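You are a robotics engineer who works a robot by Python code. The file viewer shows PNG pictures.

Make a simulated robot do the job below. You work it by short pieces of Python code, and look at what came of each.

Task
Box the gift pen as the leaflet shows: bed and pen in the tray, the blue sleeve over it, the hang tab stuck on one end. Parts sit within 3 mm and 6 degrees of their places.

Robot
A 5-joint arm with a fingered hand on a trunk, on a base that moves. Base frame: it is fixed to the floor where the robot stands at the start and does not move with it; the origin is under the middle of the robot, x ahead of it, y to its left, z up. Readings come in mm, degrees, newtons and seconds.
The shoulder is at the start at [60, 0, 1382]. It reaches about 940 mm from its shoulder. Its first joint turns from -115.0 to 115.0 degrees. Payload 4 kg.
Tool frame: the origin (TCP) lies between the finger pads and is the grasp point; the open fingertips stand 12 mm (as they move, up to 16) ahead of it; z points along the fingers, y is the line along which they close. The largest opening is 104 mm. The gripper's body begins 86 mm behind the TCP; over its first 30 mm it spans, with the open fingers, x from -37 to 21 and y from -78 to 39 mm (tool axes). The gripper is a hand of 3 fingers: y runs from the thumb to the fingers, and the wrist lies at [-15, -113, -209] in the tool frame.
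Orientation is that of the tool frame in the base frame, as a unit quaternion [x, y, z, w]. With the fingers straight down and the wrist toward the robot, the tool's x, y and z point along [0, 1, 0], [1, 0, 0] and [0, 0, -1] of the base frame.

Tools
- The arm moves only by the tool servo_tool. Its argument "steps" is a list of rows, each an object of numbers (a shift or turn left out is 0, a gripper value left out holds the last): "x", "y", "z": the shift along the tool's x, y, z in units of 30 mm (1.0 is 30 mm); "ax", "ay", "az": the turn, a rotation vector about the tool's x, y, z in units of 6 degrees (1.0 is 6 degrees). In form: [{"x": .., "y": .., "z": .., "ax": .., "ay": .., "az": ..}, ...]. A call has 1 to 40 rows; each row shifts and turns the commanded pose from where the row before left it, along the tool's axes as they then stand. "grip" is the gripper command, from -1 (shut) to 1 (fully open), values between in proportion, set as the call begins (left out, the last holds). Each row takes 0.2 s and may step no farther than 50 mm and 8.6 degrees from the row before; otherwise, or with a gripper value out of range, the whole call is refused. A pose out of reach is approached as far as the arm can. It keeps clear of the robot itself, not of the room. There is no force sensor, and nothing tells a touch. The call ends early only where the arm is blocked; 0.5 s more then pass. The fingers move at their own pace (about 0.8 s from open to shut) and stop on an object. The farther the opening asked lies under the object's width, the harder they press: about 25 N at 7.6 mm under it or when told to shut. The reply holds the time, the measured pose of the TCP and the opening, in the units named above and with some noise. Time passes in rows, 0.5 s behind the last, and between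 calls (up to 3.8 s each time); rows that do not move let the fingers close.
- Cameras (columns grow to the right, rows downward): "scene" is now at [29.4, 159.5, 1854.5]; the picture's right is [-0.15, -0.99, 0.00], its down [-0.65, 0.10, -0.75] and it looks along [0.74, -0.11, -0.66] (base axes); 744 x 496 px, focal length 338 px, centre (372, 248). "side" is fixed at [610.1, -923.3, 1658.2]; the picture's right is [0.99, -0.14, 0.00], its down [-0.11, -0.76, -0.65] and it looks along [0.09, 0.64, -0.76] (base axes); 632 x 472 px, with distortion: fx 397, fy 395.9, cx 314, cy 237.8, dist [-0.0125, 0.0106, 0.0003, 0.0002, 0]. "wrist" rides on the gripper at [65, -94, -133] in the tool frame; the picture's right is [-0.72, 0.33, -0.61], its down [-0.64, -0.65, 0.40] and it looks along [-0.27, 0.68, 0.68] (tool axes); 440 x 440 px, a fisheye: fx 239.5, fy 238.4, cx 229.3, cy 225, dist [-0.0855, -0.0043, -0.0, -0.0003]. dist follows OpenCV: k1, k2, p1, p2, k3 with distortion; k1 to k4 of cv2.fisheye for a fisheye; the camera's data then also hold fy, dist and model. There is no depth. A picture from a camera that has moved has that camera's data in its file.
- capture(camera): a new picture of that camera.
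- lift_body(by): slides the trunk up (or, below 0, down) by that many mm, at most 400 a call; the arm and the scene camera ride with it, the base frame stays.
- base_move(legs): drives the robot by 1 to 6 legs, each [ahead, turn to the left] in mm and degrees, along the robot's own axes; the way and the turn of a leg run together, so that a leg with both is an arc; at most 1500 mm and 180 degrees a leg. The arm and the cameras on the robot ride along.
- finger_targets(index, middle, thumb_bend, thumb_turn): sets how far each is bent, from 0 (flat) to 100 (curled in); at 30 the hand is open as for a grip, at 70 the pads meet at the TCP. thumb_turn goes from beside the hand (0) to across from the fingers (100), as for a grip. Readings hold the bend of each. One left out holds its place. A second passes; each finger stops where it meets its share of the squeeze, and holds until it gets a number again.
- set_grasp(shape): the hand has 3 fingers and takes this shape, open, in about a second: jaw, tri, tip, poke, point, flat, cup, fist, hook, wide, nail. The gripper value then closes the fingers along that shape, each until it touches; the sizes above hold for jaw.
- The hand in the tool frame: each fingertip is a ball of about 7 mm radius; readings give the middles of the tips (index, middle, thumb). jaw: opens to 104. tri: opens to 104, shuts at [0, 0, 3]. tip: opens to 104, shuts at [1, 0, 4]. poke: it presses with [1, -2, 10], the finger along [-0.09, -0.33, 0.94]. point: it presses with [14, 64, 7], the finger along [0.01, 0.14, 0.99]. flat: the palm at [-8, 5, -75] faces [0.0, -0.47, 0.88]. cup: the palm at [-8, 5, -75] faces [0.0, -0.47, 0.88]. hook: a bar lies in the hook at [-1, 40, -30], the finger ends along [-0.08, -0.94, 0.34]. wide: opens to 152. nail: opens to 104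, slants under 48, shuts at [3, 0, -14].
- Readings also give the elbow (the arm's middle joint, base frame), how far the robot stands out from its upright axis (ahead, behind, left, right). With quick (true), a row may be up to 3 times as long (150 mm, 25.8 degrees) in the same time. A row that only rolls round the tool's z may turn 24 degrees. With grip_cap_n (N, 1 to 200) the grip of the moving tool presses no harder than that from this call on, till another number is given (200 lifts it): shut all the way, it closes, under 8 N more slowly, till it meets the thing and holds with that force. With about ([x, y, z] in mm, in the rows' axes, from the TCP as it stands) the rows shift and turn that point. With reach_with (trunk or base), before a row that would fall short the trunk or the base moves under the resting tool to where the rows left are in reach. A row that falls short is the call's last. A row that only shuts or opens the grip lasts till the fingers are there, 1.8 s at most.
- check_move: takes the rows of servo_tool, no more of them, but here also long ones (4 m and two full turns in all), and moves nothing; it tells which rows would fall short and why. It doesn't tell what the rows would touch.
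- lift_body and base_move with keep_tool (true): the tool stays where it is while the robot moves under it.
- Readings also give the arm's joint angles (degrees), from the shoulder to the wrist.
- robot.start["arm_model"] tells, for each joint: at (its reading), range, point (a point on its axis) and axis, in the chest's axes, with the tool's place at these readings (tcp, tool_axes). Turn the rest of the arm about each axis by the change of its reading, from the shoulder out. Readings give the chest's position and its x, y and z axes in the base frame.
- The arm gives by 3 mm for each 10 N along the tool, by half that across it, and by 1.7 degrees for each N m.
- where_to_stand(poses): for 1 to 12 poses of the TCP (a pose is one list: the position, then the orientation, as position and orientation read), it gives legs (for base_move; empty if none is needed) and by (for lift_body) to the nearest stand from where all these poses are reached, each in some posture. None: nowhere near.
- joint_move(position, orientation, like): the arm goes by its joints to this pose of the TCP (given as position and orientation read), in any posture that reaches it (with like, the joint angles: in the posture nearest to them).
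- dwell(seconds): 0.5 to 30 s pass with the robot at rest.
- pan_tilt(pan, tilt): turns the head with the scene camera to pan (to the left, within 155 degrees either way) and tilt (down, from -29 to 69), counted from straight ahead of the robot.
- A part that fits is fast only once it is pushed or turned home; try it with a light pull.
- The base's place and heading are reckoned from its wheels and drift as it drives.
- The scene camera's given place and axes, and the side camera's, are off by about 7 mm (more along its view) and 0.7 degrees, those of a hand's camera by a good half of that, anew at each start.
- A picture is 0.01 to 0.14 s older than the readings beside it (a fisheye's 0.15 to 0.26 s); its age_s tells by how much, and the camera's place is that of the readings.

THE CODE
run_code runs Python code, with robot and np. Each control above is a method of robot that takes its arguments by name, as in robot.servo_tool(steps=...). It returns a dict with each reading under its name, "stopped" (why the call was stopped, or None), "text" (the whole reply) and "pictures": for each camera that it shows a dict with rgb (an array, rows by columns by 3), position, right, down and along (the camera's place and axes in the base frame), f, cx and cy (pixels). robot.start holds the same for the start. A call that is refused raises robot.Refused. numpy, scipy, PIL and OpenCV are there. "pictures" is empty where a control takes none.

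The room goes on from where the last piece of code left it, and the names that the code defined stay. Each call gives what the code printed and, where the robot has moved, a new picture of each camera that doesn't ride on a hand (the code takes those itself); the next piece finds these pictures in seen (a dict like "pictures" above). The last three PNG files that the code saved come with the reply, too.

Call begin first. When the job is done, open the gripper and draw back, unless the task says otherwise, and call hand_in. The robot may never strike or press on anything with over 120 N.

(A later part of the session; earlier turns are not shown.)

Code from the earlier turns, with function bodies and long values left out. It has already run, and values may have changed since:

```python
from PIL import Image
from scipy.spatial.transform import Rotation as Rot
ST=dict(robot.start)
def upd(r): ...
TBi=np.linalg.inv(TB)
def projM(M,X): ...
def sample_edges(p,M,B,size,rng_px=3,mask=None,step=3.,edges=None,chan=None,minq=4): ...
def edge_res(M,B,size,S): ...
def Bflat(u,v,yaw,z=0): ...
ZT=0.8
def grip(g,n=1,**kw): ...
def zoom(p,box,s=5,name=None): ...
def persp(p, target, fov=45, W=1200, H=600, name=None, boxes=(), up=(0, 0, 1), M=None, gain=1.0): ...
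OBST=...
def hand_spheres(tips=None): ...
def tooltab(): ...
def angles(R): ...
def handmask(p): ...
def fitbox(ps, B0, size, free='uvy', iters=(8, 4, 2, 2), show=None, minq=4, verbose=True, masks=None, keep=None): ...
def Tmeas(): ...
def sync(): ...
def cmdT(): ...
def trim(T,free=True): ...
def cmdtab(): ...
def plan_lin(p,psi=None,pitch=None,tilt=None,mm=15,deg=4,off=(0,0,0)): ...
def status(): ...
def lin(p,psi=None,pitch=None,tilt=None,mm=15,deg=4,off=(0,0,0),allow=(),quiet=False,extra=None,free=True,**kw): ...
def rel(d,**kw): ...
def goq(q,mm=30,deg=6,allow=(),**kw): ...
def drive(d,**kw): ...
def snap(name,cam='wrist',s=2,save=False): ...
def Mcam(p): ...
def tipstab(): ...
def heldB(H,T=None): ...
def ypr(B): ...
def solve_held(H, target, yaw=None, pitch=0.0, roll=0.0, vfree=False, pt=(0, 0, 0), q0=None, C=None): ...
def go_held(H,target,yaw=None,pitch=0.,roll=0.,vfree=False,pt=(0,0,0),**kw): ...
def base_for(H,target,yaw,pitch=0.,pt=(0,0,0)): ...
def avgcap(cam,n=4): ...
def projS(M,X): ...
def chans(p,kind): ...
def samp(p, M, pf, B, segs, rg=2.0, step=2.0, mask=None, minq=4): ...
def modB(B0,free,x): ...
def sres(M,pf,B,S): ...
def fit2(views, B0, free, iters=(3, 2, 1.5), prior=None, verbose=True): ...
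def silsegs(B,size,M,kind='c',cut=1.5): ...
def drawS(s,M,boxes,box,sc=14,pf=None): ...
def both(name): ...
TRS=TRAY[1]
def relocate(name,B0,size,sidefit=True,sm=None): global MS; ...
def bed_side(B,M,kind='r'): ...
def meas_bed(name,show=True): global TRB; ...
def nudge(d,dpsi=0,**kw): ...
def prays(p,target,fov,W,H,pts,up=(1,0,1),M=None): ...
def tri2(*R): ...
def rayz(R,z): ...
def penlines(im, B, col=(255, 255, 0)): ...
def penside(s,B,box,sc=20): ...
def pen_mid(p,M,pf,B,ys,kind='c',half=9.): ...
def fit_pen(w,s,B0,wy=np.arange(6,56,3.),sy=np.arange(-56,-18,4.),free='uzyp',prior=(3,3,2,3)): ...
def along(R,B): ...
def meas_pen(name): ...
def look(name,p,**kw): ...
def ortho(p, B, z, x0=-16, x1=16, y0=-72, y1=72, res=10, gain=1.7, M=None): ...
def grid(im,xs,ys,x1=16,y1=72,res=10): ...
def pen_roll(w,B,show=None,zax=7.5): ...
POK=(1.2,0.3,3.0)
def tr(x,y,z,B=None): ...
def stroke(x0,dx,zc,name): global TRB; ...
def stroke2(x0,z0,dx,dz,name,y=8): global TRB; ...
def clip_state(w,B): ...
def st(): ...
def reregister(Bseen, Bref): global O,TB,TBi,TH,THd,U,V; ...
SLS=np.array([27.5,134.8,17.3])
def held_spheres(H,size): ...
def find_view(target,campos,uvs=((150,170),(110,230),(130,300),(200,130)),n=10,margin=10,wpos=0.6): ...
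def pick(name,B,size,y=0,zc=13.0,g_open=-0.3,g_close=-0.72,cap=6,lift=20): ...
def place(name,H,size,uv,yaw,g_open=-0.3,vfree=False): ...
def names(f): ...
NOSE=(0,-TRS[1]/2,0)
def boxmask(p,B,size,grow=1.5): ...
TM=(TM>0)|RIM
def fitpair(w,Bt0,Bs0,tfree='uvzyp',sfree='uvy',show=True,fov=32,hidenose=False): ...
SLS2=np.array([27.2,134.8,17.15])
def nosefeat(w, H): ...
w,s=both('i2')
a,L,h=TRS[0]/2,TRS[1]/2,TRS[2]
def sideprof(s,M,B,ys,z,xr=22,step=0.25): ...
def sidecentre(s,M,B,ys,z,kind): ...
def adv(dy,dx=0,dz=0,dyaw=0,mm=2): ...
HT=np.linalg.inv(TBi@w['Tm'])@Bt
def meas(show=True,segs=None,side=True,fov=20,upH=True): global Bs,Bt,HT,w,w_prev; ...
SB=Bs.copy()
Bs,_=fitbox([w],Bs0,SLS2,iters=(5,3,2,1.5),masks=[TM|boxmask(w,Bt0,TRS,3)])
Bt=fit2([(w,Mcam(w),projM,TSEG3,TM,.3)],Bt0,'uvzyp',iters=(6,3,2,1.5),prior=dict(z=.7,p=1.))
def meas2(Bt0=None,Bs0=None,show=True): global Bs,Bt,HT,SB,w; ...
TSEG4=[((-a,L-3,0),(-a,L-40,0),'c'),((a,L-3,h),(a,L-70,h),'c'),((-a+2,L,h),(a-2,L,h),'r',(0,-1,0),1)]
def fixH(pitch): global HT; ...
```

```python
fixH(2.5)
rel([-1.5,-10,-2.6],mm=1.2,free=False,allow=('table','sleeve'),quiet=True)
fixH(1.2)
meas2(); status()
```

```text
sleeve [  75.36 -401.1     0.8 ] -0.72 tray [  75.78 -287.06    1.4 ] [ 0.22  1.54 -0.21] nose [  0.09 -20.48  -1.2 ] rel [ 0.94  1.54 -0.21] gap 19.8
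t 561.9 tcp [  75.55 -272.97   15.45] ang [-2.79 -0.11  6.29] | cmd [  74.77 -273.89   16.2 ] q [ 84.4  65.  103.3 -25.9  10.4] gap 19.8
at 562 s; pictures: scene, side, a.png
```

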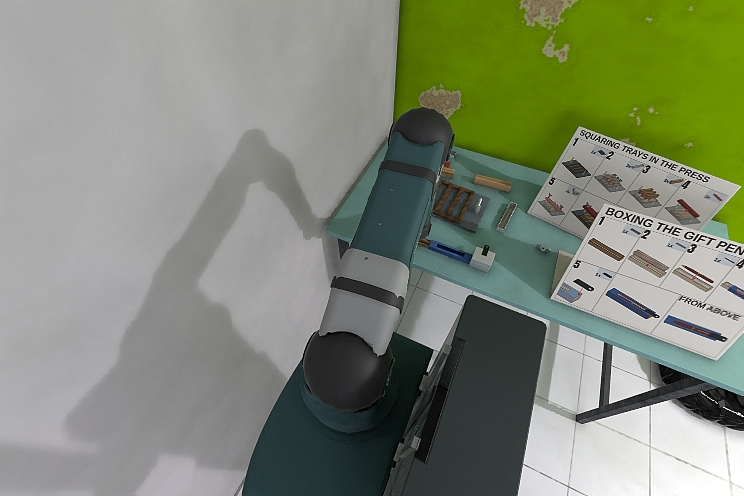

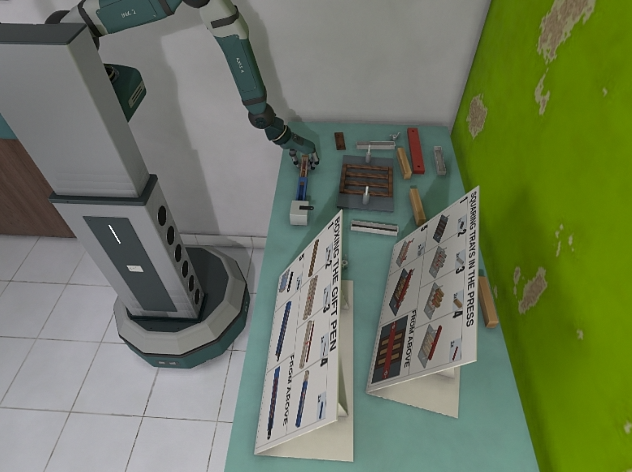

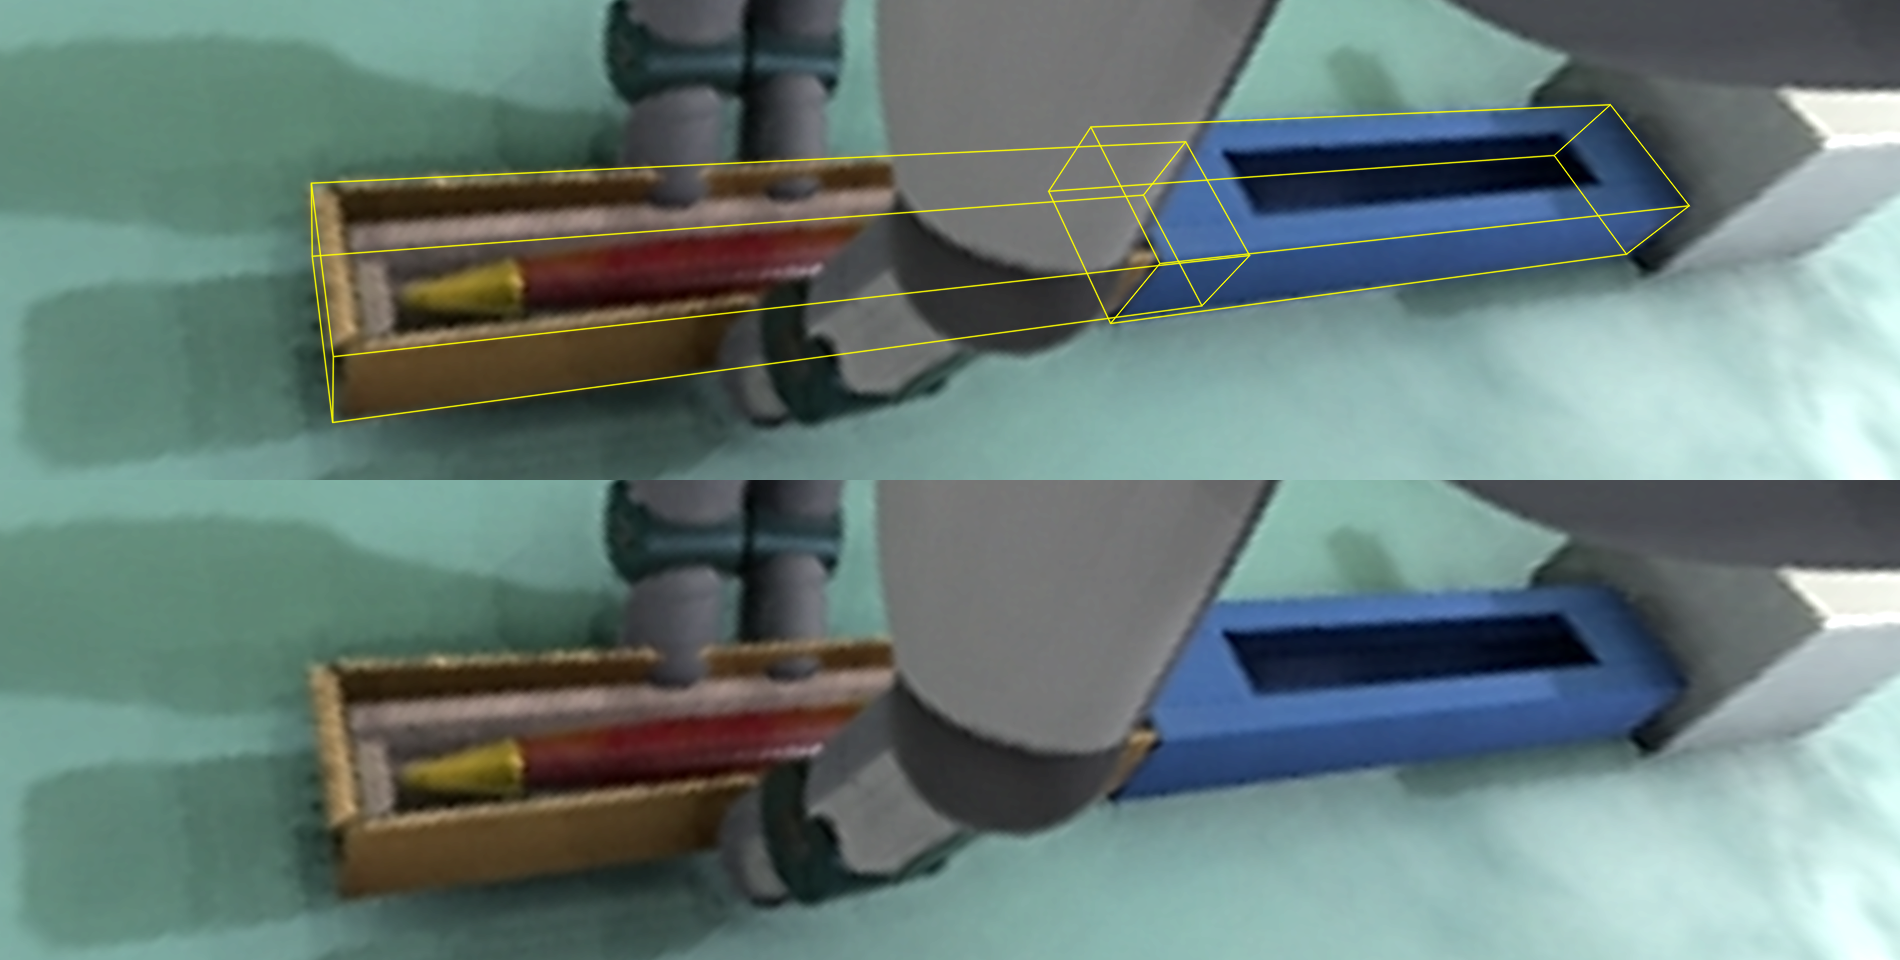

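```python
rel([0,-14,-0.6],mm=1.5,free=False,allow=('table','sleeve'),quiet=True)
fixH(0.3); meas2(show=False); status()
grip(-0.3,2); upd(robot.dwell(seconds=0.5)); rel([0,0,50],mm=6,allow=('table','sleeve'),quiet=True)
TRB=Bflat(Bt[0,3],Bt[1,3],ypr(Bt)[0],ZT); OBST['tray']=(TRB,TRS); OBST['sleeve']=(SB,SLS)
w=look('in1',[150,-385,95],tilt=0,pitch=0)
persp(w,[76,-350,10],70,1900,500,'a.png',up=(1,0,1),gain=1.4); print(Mcam(w)[:3,3])
```

```text
sleeve [  74.02 -400.93    0.8 ] -0.75 tray [  75.09 -301.41    0.64] [-0.55  0.81 -0.19] nose [  0.   -35.02  -1.11] rel [ 0.2   0.81 -0.19] gap 19.8
t 564.3 tcp [  75.02 -287.3    14.66] ang [-2.8  -0.09  5.19] | cmd [  74.77 -287.89   15.6 ] q [ 85.8  65.  103.4 -25.8   8.6] gap 19.8
gap 36.7 bend [56.0, 56.0, 56.0, 100.0] tips [[9.8, 25.7, 4.5], [-9.5, 25.8, 3.2], [0.4, -25.6, 3.2]] 
t 569.9 tcp [ 151.06 -382.8    95.06] ang [-4.68  0.18 -0.01] | cmd [ 150.21 -384.56   95.01] q [94.6 58.1 93.6 -8.6  0. ] gap 36.7
[  64.72 -308.95  221.41]
at 570 s; pictures: scene, side, a.png
```

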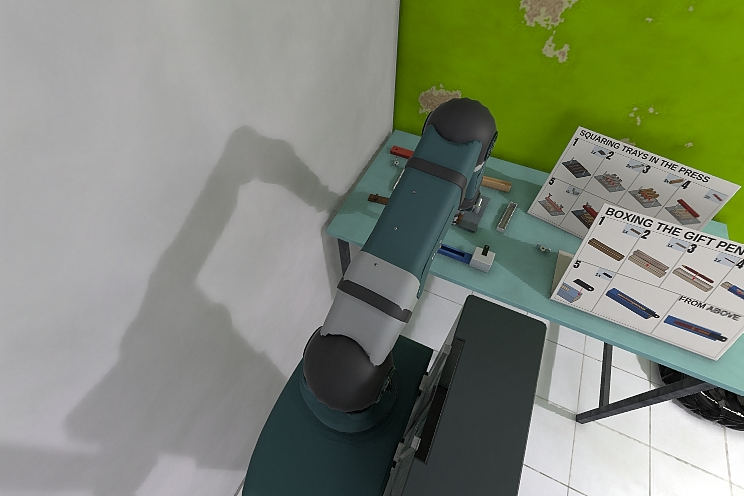

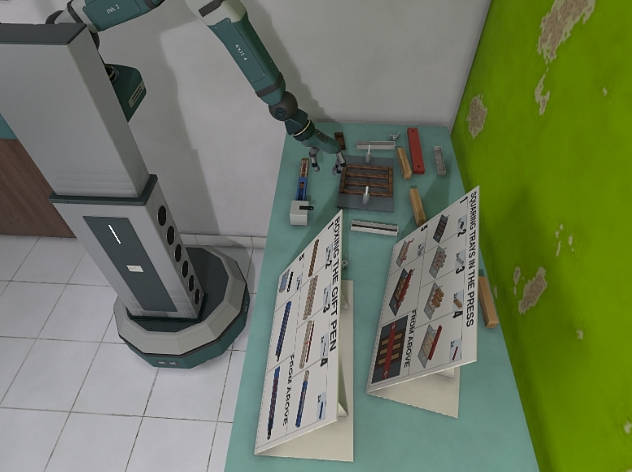

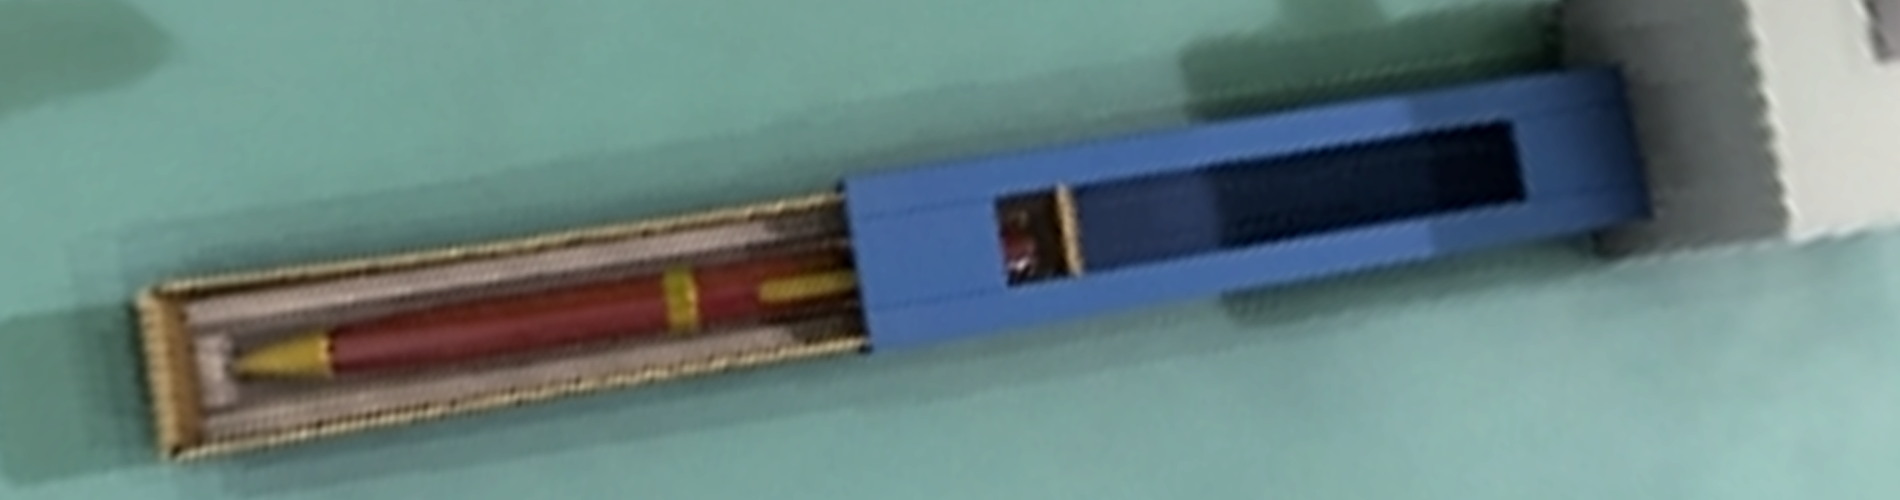

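```python
hm=handmask(w)
SB,_=fitbox([w],SB,SLS2,iters=(3,2,1.5),masks=[hm|boxmask(w,tr and Bflat(TRB[0,3],TRB[1,3]+17,-0.6,ZT),[24,100,15],2)])
TRB,_=fitbox([w],TRB,TRS,iters=(3,2,1.5),masks=[hm|boxmask(w,SB,SLS2,2)])
im=ortho(w,SB,17.15,x0=-20,x1=20,y0=-75,y1=75,res=10,gain=1.4); im=grid(im,[-13.6,13.6],[67.4,45.1,-45.1,-67.4],20,75,10)
im2=ortho(w,TRB,15.1,x0=-20,x1=20,y0=-75,y1=75,res=10,gain=1.4); im2=grid(im2,[-12,12],[67.15,-67.15],20,75,10)
Image.fromarray(np.concatenate([im,im2],0)).save('a.png')
print(POK)
```

```text
fit [  75.08 -401.06    0.8 ] yaw,pitch,roll [-0.56  0.    0.  ] size [ 27.2  134.8   17.15] n 131 med|e| 0.04
fit [  75.9  -301.56    0.8 ] yaw,pitch,roll [-1.15  0.    0.  ] size [ 24.  134.3  15.1] n 104 med|e| 0.09
(1.2, 0.3, 3.0)
at 570 s; pictures: a.png
```

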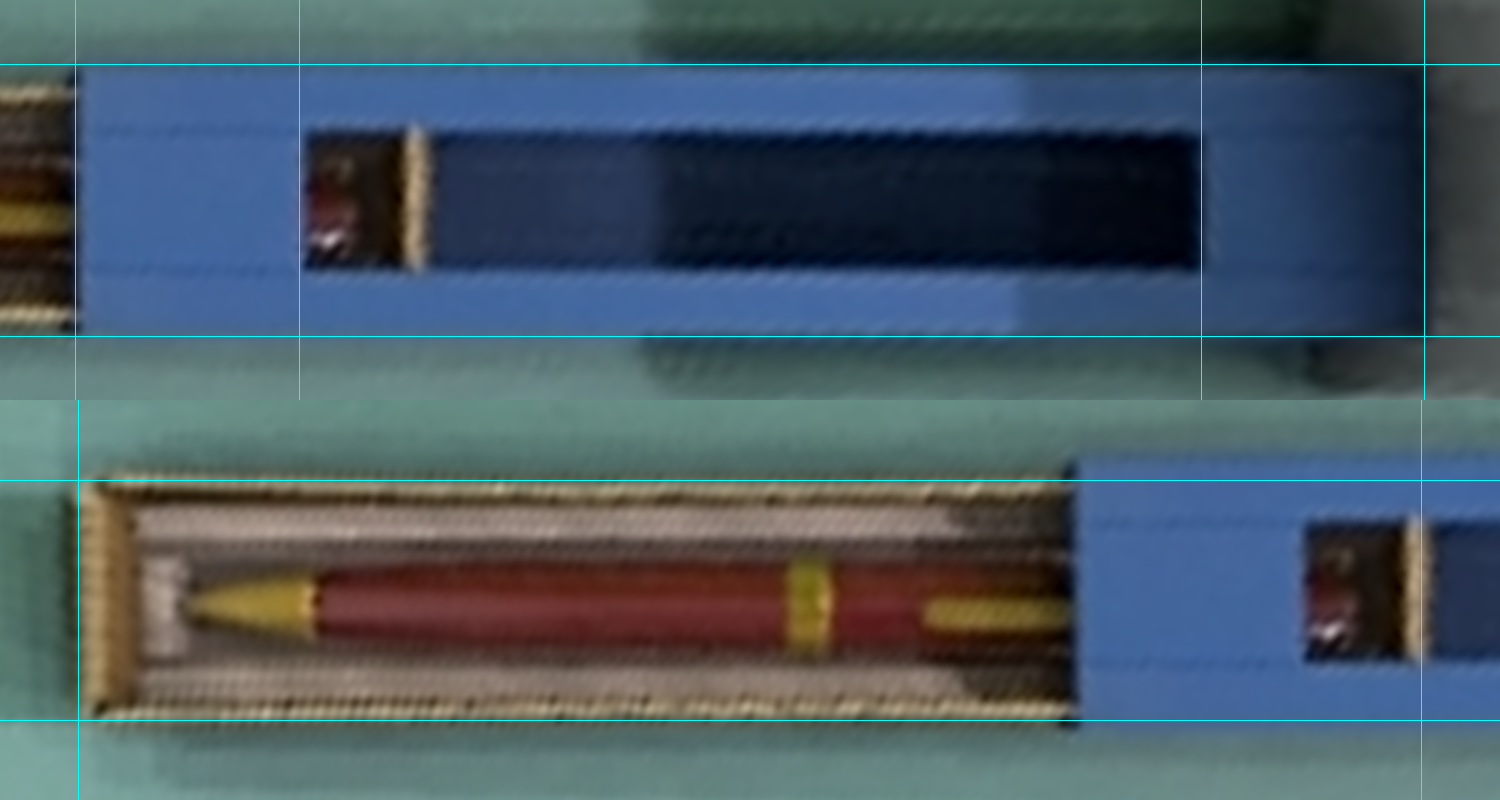

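```python
OBST['tray']=(TRB,TRS); OBST['sleeve']=(SB,SLS)
upd(robot.set_grasp(shape='poke')); print(ST['fingertips'],ST['bend'])
ax=SB[:3,1].copy(); tail=tr(0,TRS[1]/2,0,TRB); print(tail)
p0=np.array([tail[0]+0.2,tail[1]+14,10.0])
lin(p0+[0,0,50],tilt=-6,pitch=0,off=POK,mm=20)
lin(p0+[0,0,12],tilt=-6,pitch=0,off=POK,mm=10)
lin(p0,tilt=-6,pitch=0,off=POK,mm=4,allow=('table',))
print(tipstab())
w=avgcap('wrist',3); Image.fromarray(zoom(w,(120,160,380,400),4)).save('a.png')
```

```text
[[2.1, 3.8, 4.1], [-10.4, -3.1, -44.3], [12.2, 0.6, -35.2]] [68.0, 91.0, 100.0, 91.0]
[  77.24 -234.42    0.8 ]
t 574.7 tcp [  77.16 -220.84   63.4 ] ang [20.01 -0.06 -6.01] | cmd [  77.4  -221.25   63.17] q [ 77.8  57.9 104.9 -20.3  -9.9] gap 0.0
t 575.9 tcp [  77.18 -220.83   24.9 ] ang [19.96 -0.06 -6.01] | cmd [  77.4  -221.25   25.07] q [ 77.8  63.8 101.3 -22.6  -9.9] gap 0.0
t 577.0 tcp [  77.84 -220.85   12.15] ang [19.96 -0.06 -6.01] | cmd [  77.54 -221.25   12.92] q [ 77.8  65.9  99.8 -23.2  -9.9] gap 0.0
[[  77.78 -219.81    9.23]
 [  76.97 -226.22   59.7 ]
 [  70.94 -211.94   52.04]]
at 577 s; pictures: scene, side, a.png
```

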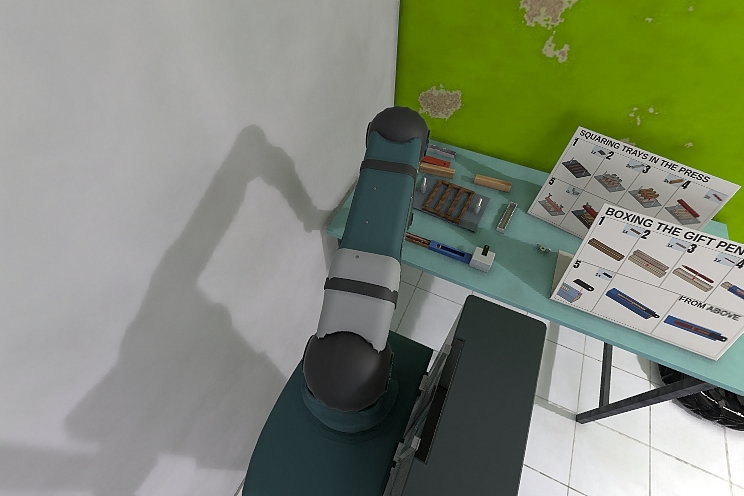

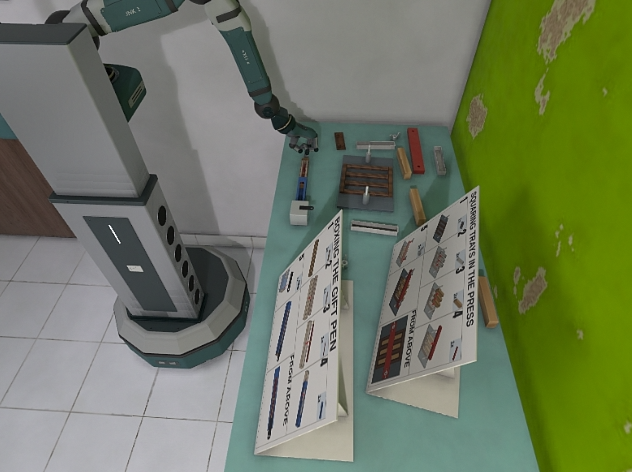

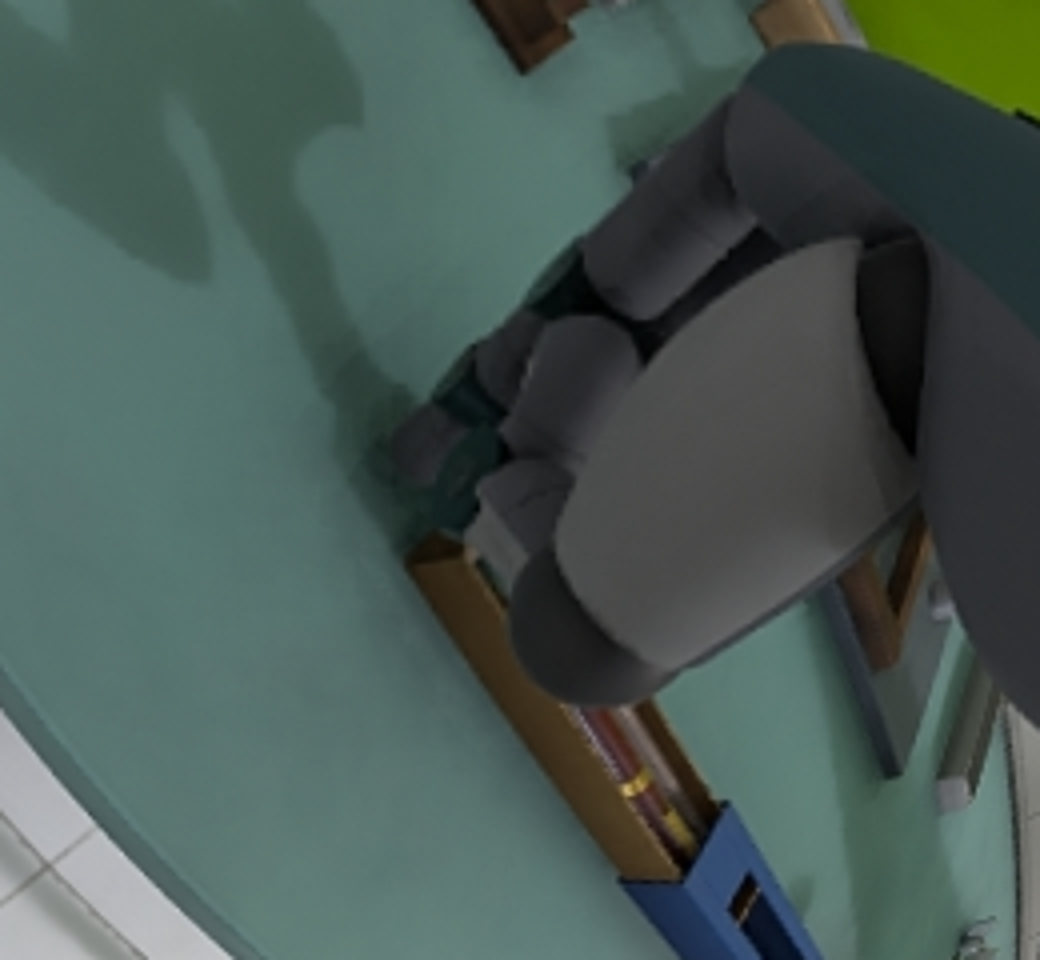

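```python
mouth=tr(0,67.4,0,SB)
def pushto(out,z=10.2):
    # out: how far the tail is to stand out of the mouth
    p=mouth+ax*(out+7); p[2]=z; p[0]+=0.3
    lin(p,tilt=-6,pitch=0,off=POK,mm=3,allow=('table','tray','sleeve'),free=False,quiet=True); print('ball',tipstab()[0]); status()
def shot(name='a.png',t=None,fov=60):
    global w
    w=avgcap('wrist',3); return persp(w,t if t is not None else mouth+[0,-10,8],fov,1500,500,name,boxes=[(SB,SLS2)],up=(1,0,1),gain=1.5)
pushto(65); shot();
```

```text
ball [  76.49 -261.42    9.27]
t 580.3 tcp [  76.47 -262.46   12.19] ang [15.89  0.05 -6.04] | cmd [  76.7  -262.6    13.31] q [ 82.   65.4 101.7 -24.5 -10. ] gap 0.0
at 580 s; pictures: scene, side, a.png
```

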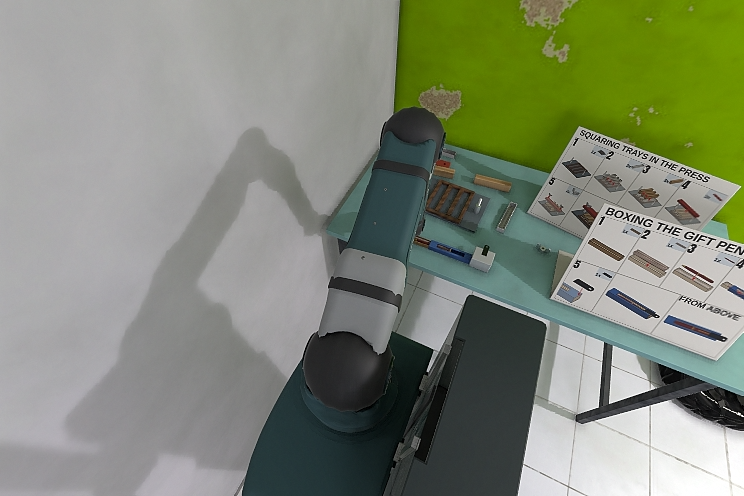

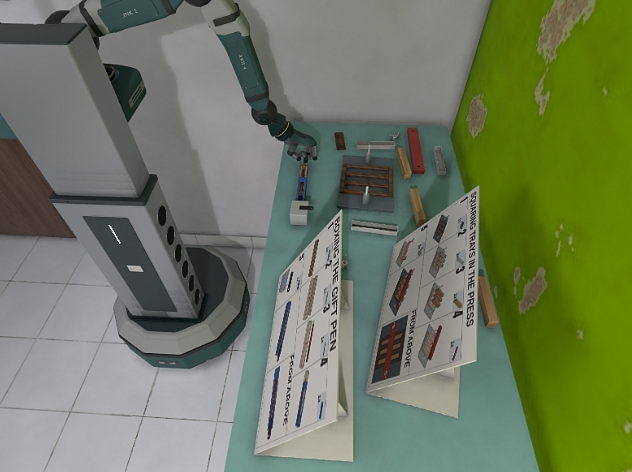

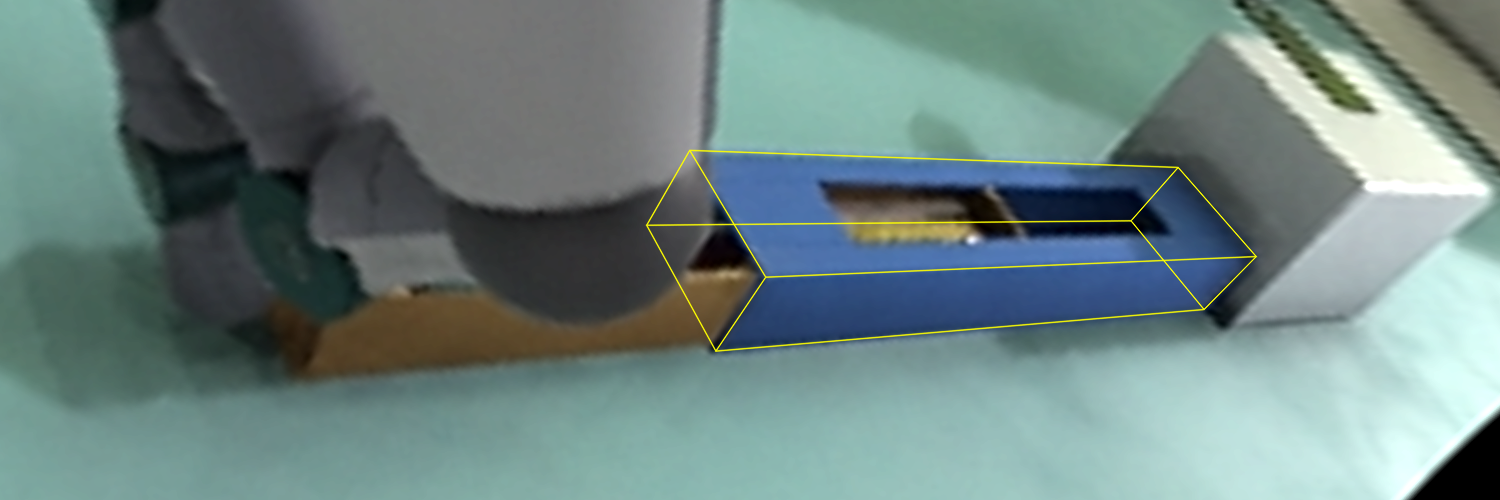

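```python
pushto(30); A=shot(None)
pushto(5); Bq=shot(None)
Image.fromarray(np.concatenate([A,Bq],0)).save('a.png')
```

```text
ball [  76.22 -296.16   10.03]
t 583.2 tcp [  76.14 -297.19   12.95] ang [12.32 -0.02 -6.13] | cmd [  76.29 -297.59   13.31] q [ 85.6  65.1 102.7 -25.2 -10.1] gap 0.0
ball [  76.15 -320.98    9.13]
t 585.3 tcp [  76.02 -322.01   12.06] ang [ 9.72  0.02 -6.1 ] | cmd [  76.01 -322.58   13.31] q [ 88.2  65.1 102.9 -25.4 -10.1] gap 0.0
at 585 s; pictures: scene, side, a.png
```

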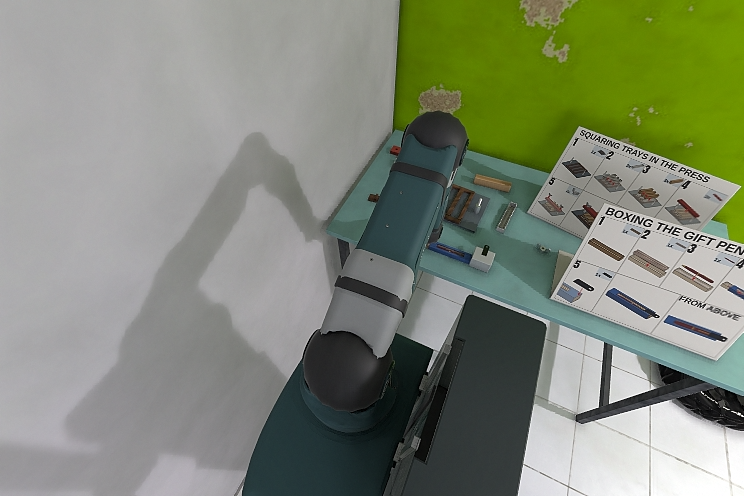

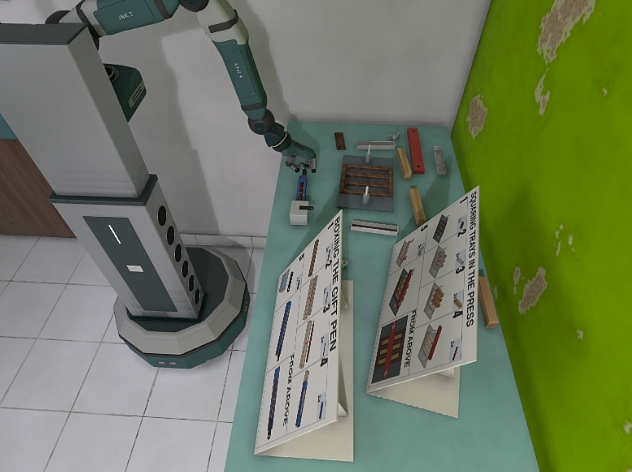

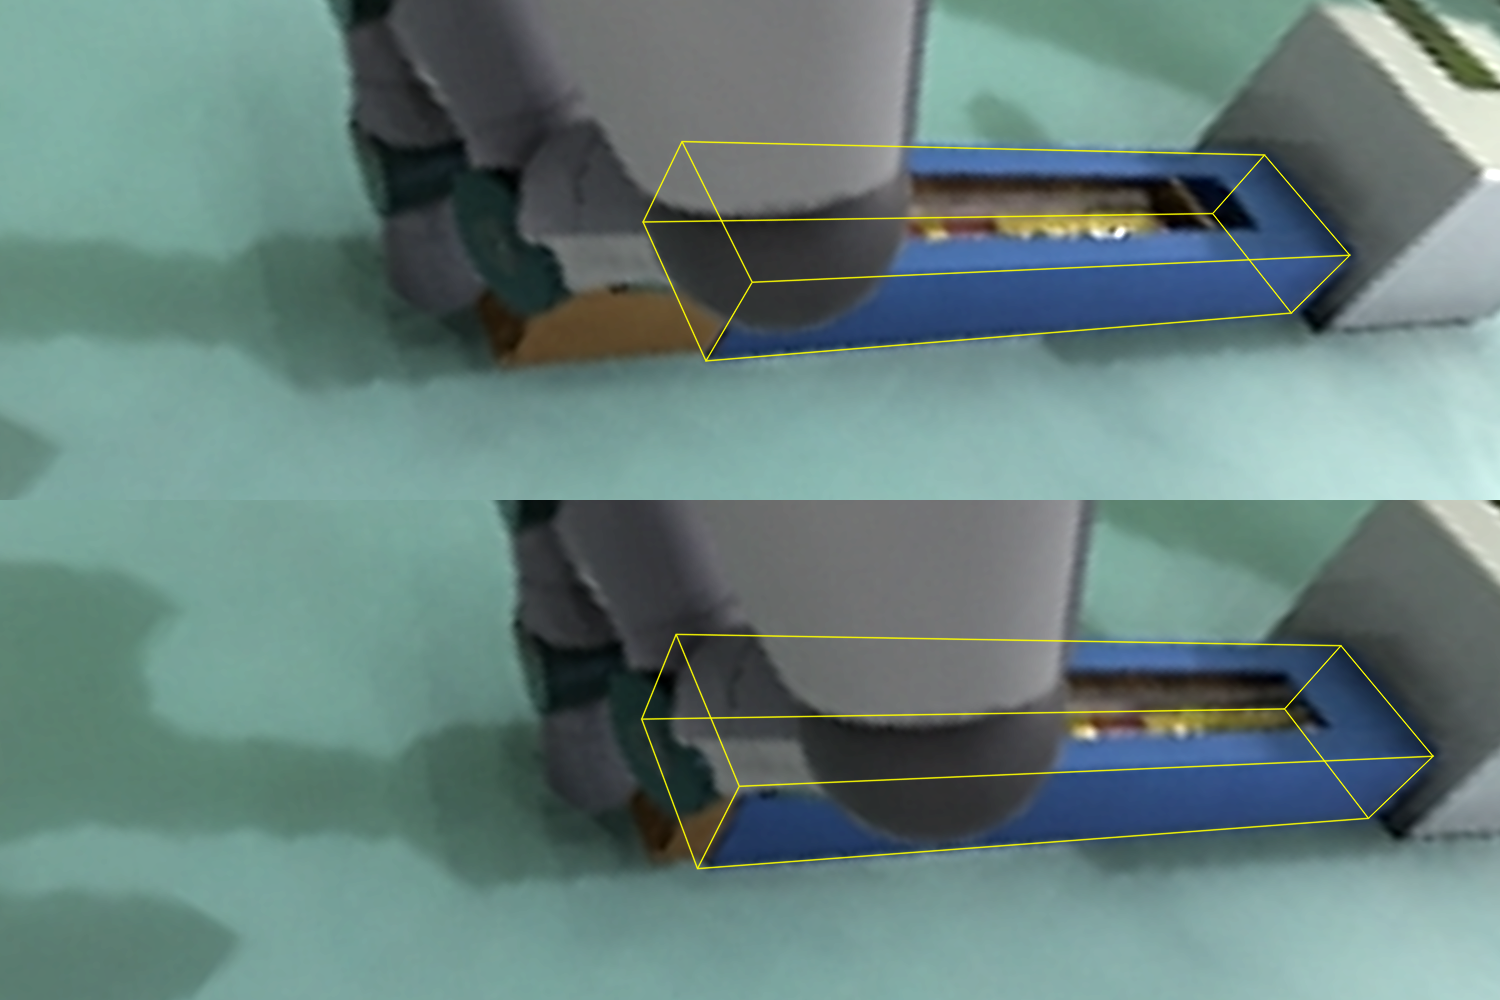

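```python
pushto(0); shot('a.png',t=mouth+[-10,0,5],fov=20)
im=ortho(w,SB,0.8,x0=-25,x1=5,y0=50,y1=85,res=25,gain=2.0); Image.fromarray(grid(im,[-13.6,-12],[67.4],5,85,25)).save('b.png')
```

```text
ball [  77.37 -325.98    9.15]
t 586.2 tcp [  77.23 -327.01   12.07] ang [ 9.22  0.07 -6.1 ] | cmd [  75.95 -327.58   13.31] q [ 88.7  65.2 102.7 -25.3 -10.1] gap 0.0
at 586 s; pictures: scene, side, a.png, b.png
```

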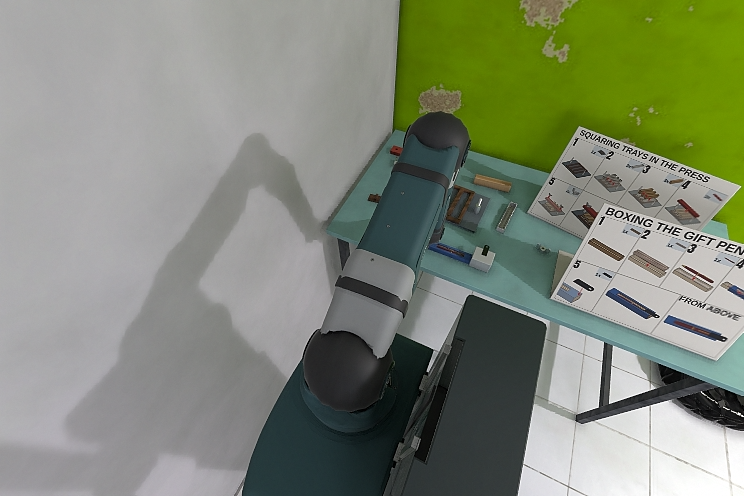

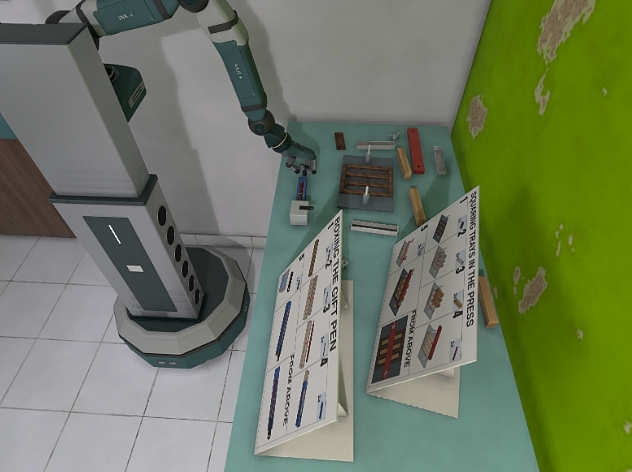

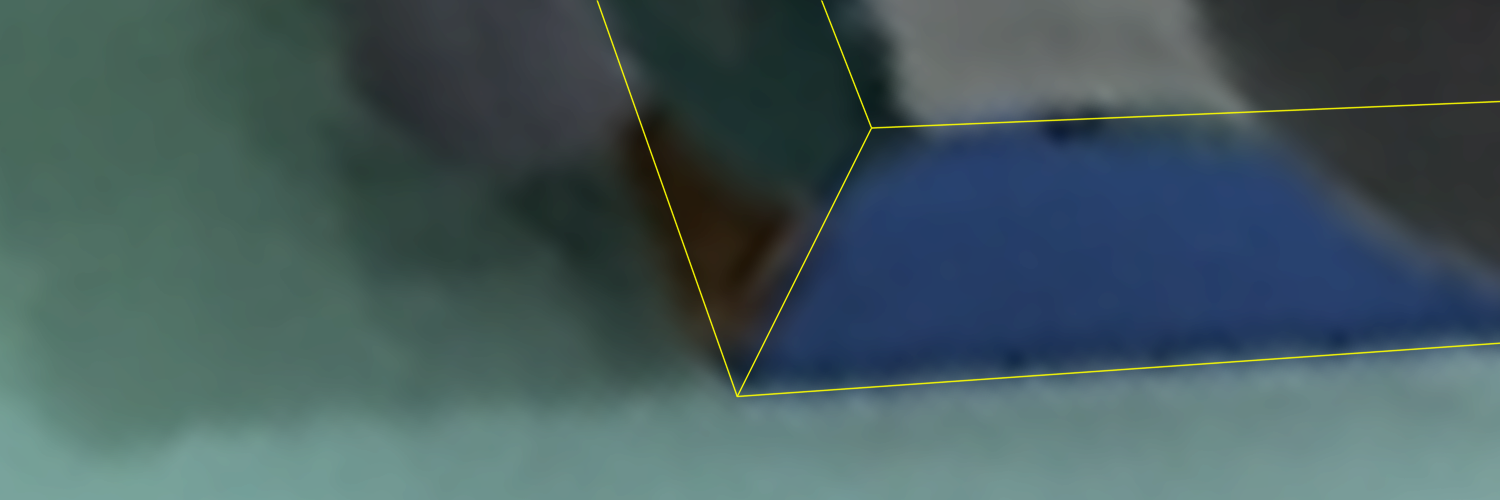

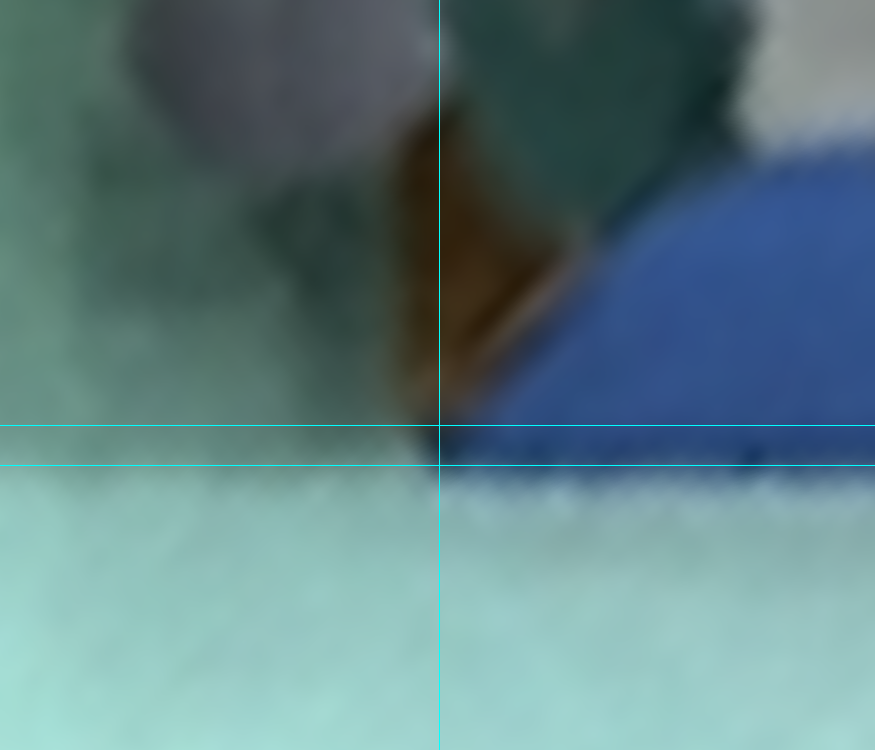

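```python
pushto(-1.8); w=avgcap('wrist',3)
im=ortho(w,SB,0.8,x0=-25,x1=5,y0=50,y1=85,res=25,gain=2.0); Image.fromarray(grid(im,[-13.6,-12],[67.4],5,85,25)).save('b.png')
pushto(10); rel([0,0,60],mm=15,allow=('table',),quiet=True)
del OBST['tray']
w=look('in2',[150,-410,85],tilt=0,pitch=0); print(Mcam(w)[:3,3])
SB,_=fitbox([w],SB,SLS2,iters=(2,1.5,1.5))
im=ortho(w,SB,17.15,x0=-20,x1=20,y0=-75,y1=75,res=12,gain=1.6); Image.fromarray(np.concatenate([im,grid(im,[-13.6,13.6],[67.4,45.1,-45.1,-67.4],20,75,12)],0)).save('a.png')
```

```text
ball [  76.48 -327.91    8.7 ]
t 586.8 tcp [  76.34 -328.93   11.62] ang [ 9.09  0.04 -6.17] | cmd [  75.93 -329.38   13.31] q [ 88.9  65.2 102.8 -25.4 -10.2] gap 0.0
ball [  76.96 -316.5     9.07]
t 588.2 tcp [  76.84 -317.54   11.99] ang [ 9.9  -0.02 -5.86] | cmd [  76.06 -317.59   13.31] q [ 87.7  65.2 102.7 -25.3  -9.7] gap 0.0
Traceback (most recent call last):
  File "code130", line 4, in <module>
    pushto(10); rel([0,0,60],mm=15,allow=('table',),quiet=True)
                ~~~^^^^^^^^^^^^^^^^^^^^^^^^^^^^^^^^^^^^^^^^^^^^
  File "code29", line 40, in rel
    def rel(d,**kw): return lin(cmdtab()[:3,3]+np.array(d,float),**kw)
                            ~~~^^^^^^^^^^^^^^^^^^^^^^^^^^^^^^^^^^^^^^^
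  File "code29", line 35, in lin
    Ts,q=plan_lin(p,psi,pitch,tilt,mm,deg,off); guard(Ts,allow,extra=extra); r=runrows(rows_between(Ts)+[{}],**kw)
                                                ~~~~~^^^^^^^^^^^^^^^^^^^^^^
  File "code26", line 29, in guard
    if bad: raise RuntimeError('too close: %s'%bad)
            ^^^^^^^^^^^^^^^^^^^^^^^^^^^^^^^^^^^^^^^
RuntimeError: too close: {'tray': -9.1}
at 588 s; pictures: scene, side, b.png
```

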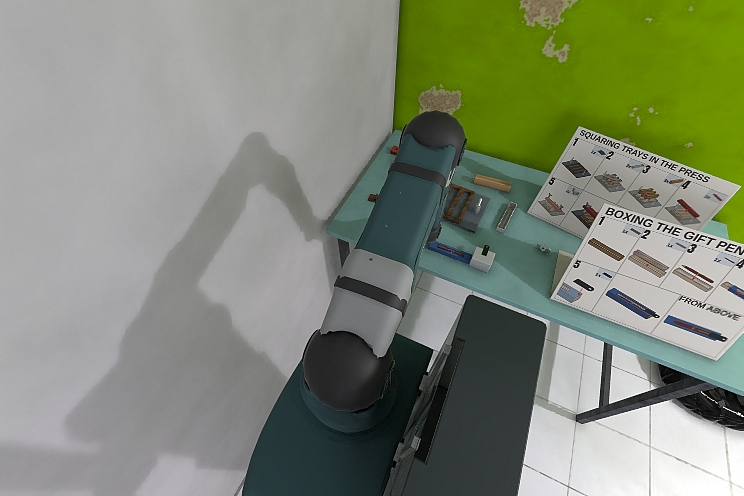

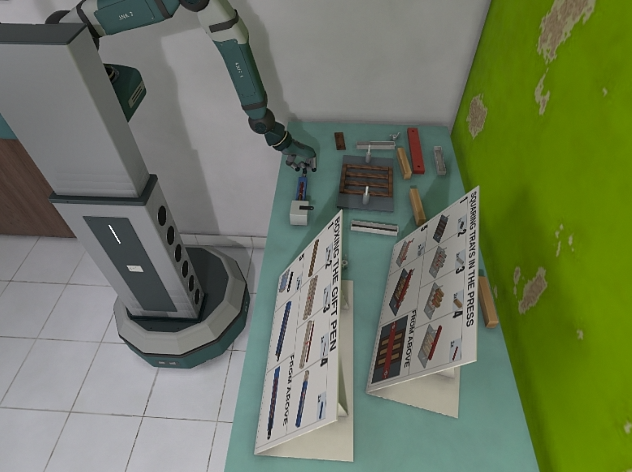

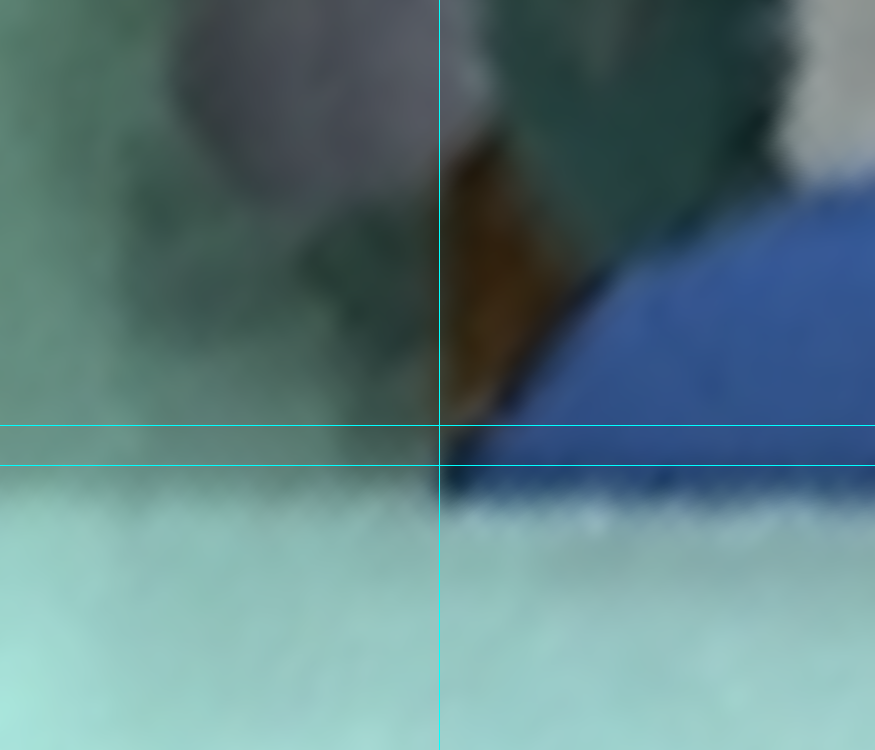

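```python
del OBST['tray']
w=avgcap('wrist',3); SBx,_=fitbox([w],SB,SLS2,iters=(2,1.5,1.5))
im=ortho(w,SBx,0.8,x0=-25,x1=15,y0=50,y1=85,res=20,gain=2.0); Image.fromarray(grid(im,[-13.6,-12],[67.4],15,85,20)).save('b.png')
rel([0,0,60],mm=15,allow=('table',),quiet=True)
w=look('in2',[150,-410,85],tilt=0,pitch=0); print(Mcam(w)[:3,3])
SB,_=fitbox([w],SB,SLS2,iters=(2,1.5,1.5))
im=ortho(w,SB,17.15,x0=-20,x1=20,y0=-75,y1=75,res=12,gain=1.6); Image.fromarray(np.concatenate([im,grid(im,[-13.6,13.6],[67.4,45.1,-45.1,-67.4],20,75,12)],0)).save('a.png')
```

```text
fit [  74.95 -402.42    0.8 ] yaw,pitch,roll [-0.6  0.   0. ] size [ 27.2  134.8   17.15] n 117 med|e| 0.07
t 590.9 tcp [ 149.13 -409.31   83.51] ang [-7.1  0.   0. ] | cmd [ 149.83 -409.86   84.7 ] q [97.  59.9 92.7 -9.6  0. ] gap 0.0
[  66.09 -331.82  209.8 ]
fit [  74.97 -402.34    0.8 ] yaw,pitch,roll [-0.67  0.    0.  ] size [ 27.2  134.8   17.15] n 153 med|e| 0.03
at 591 s; pictures: scene, side, b.png, a.png
```

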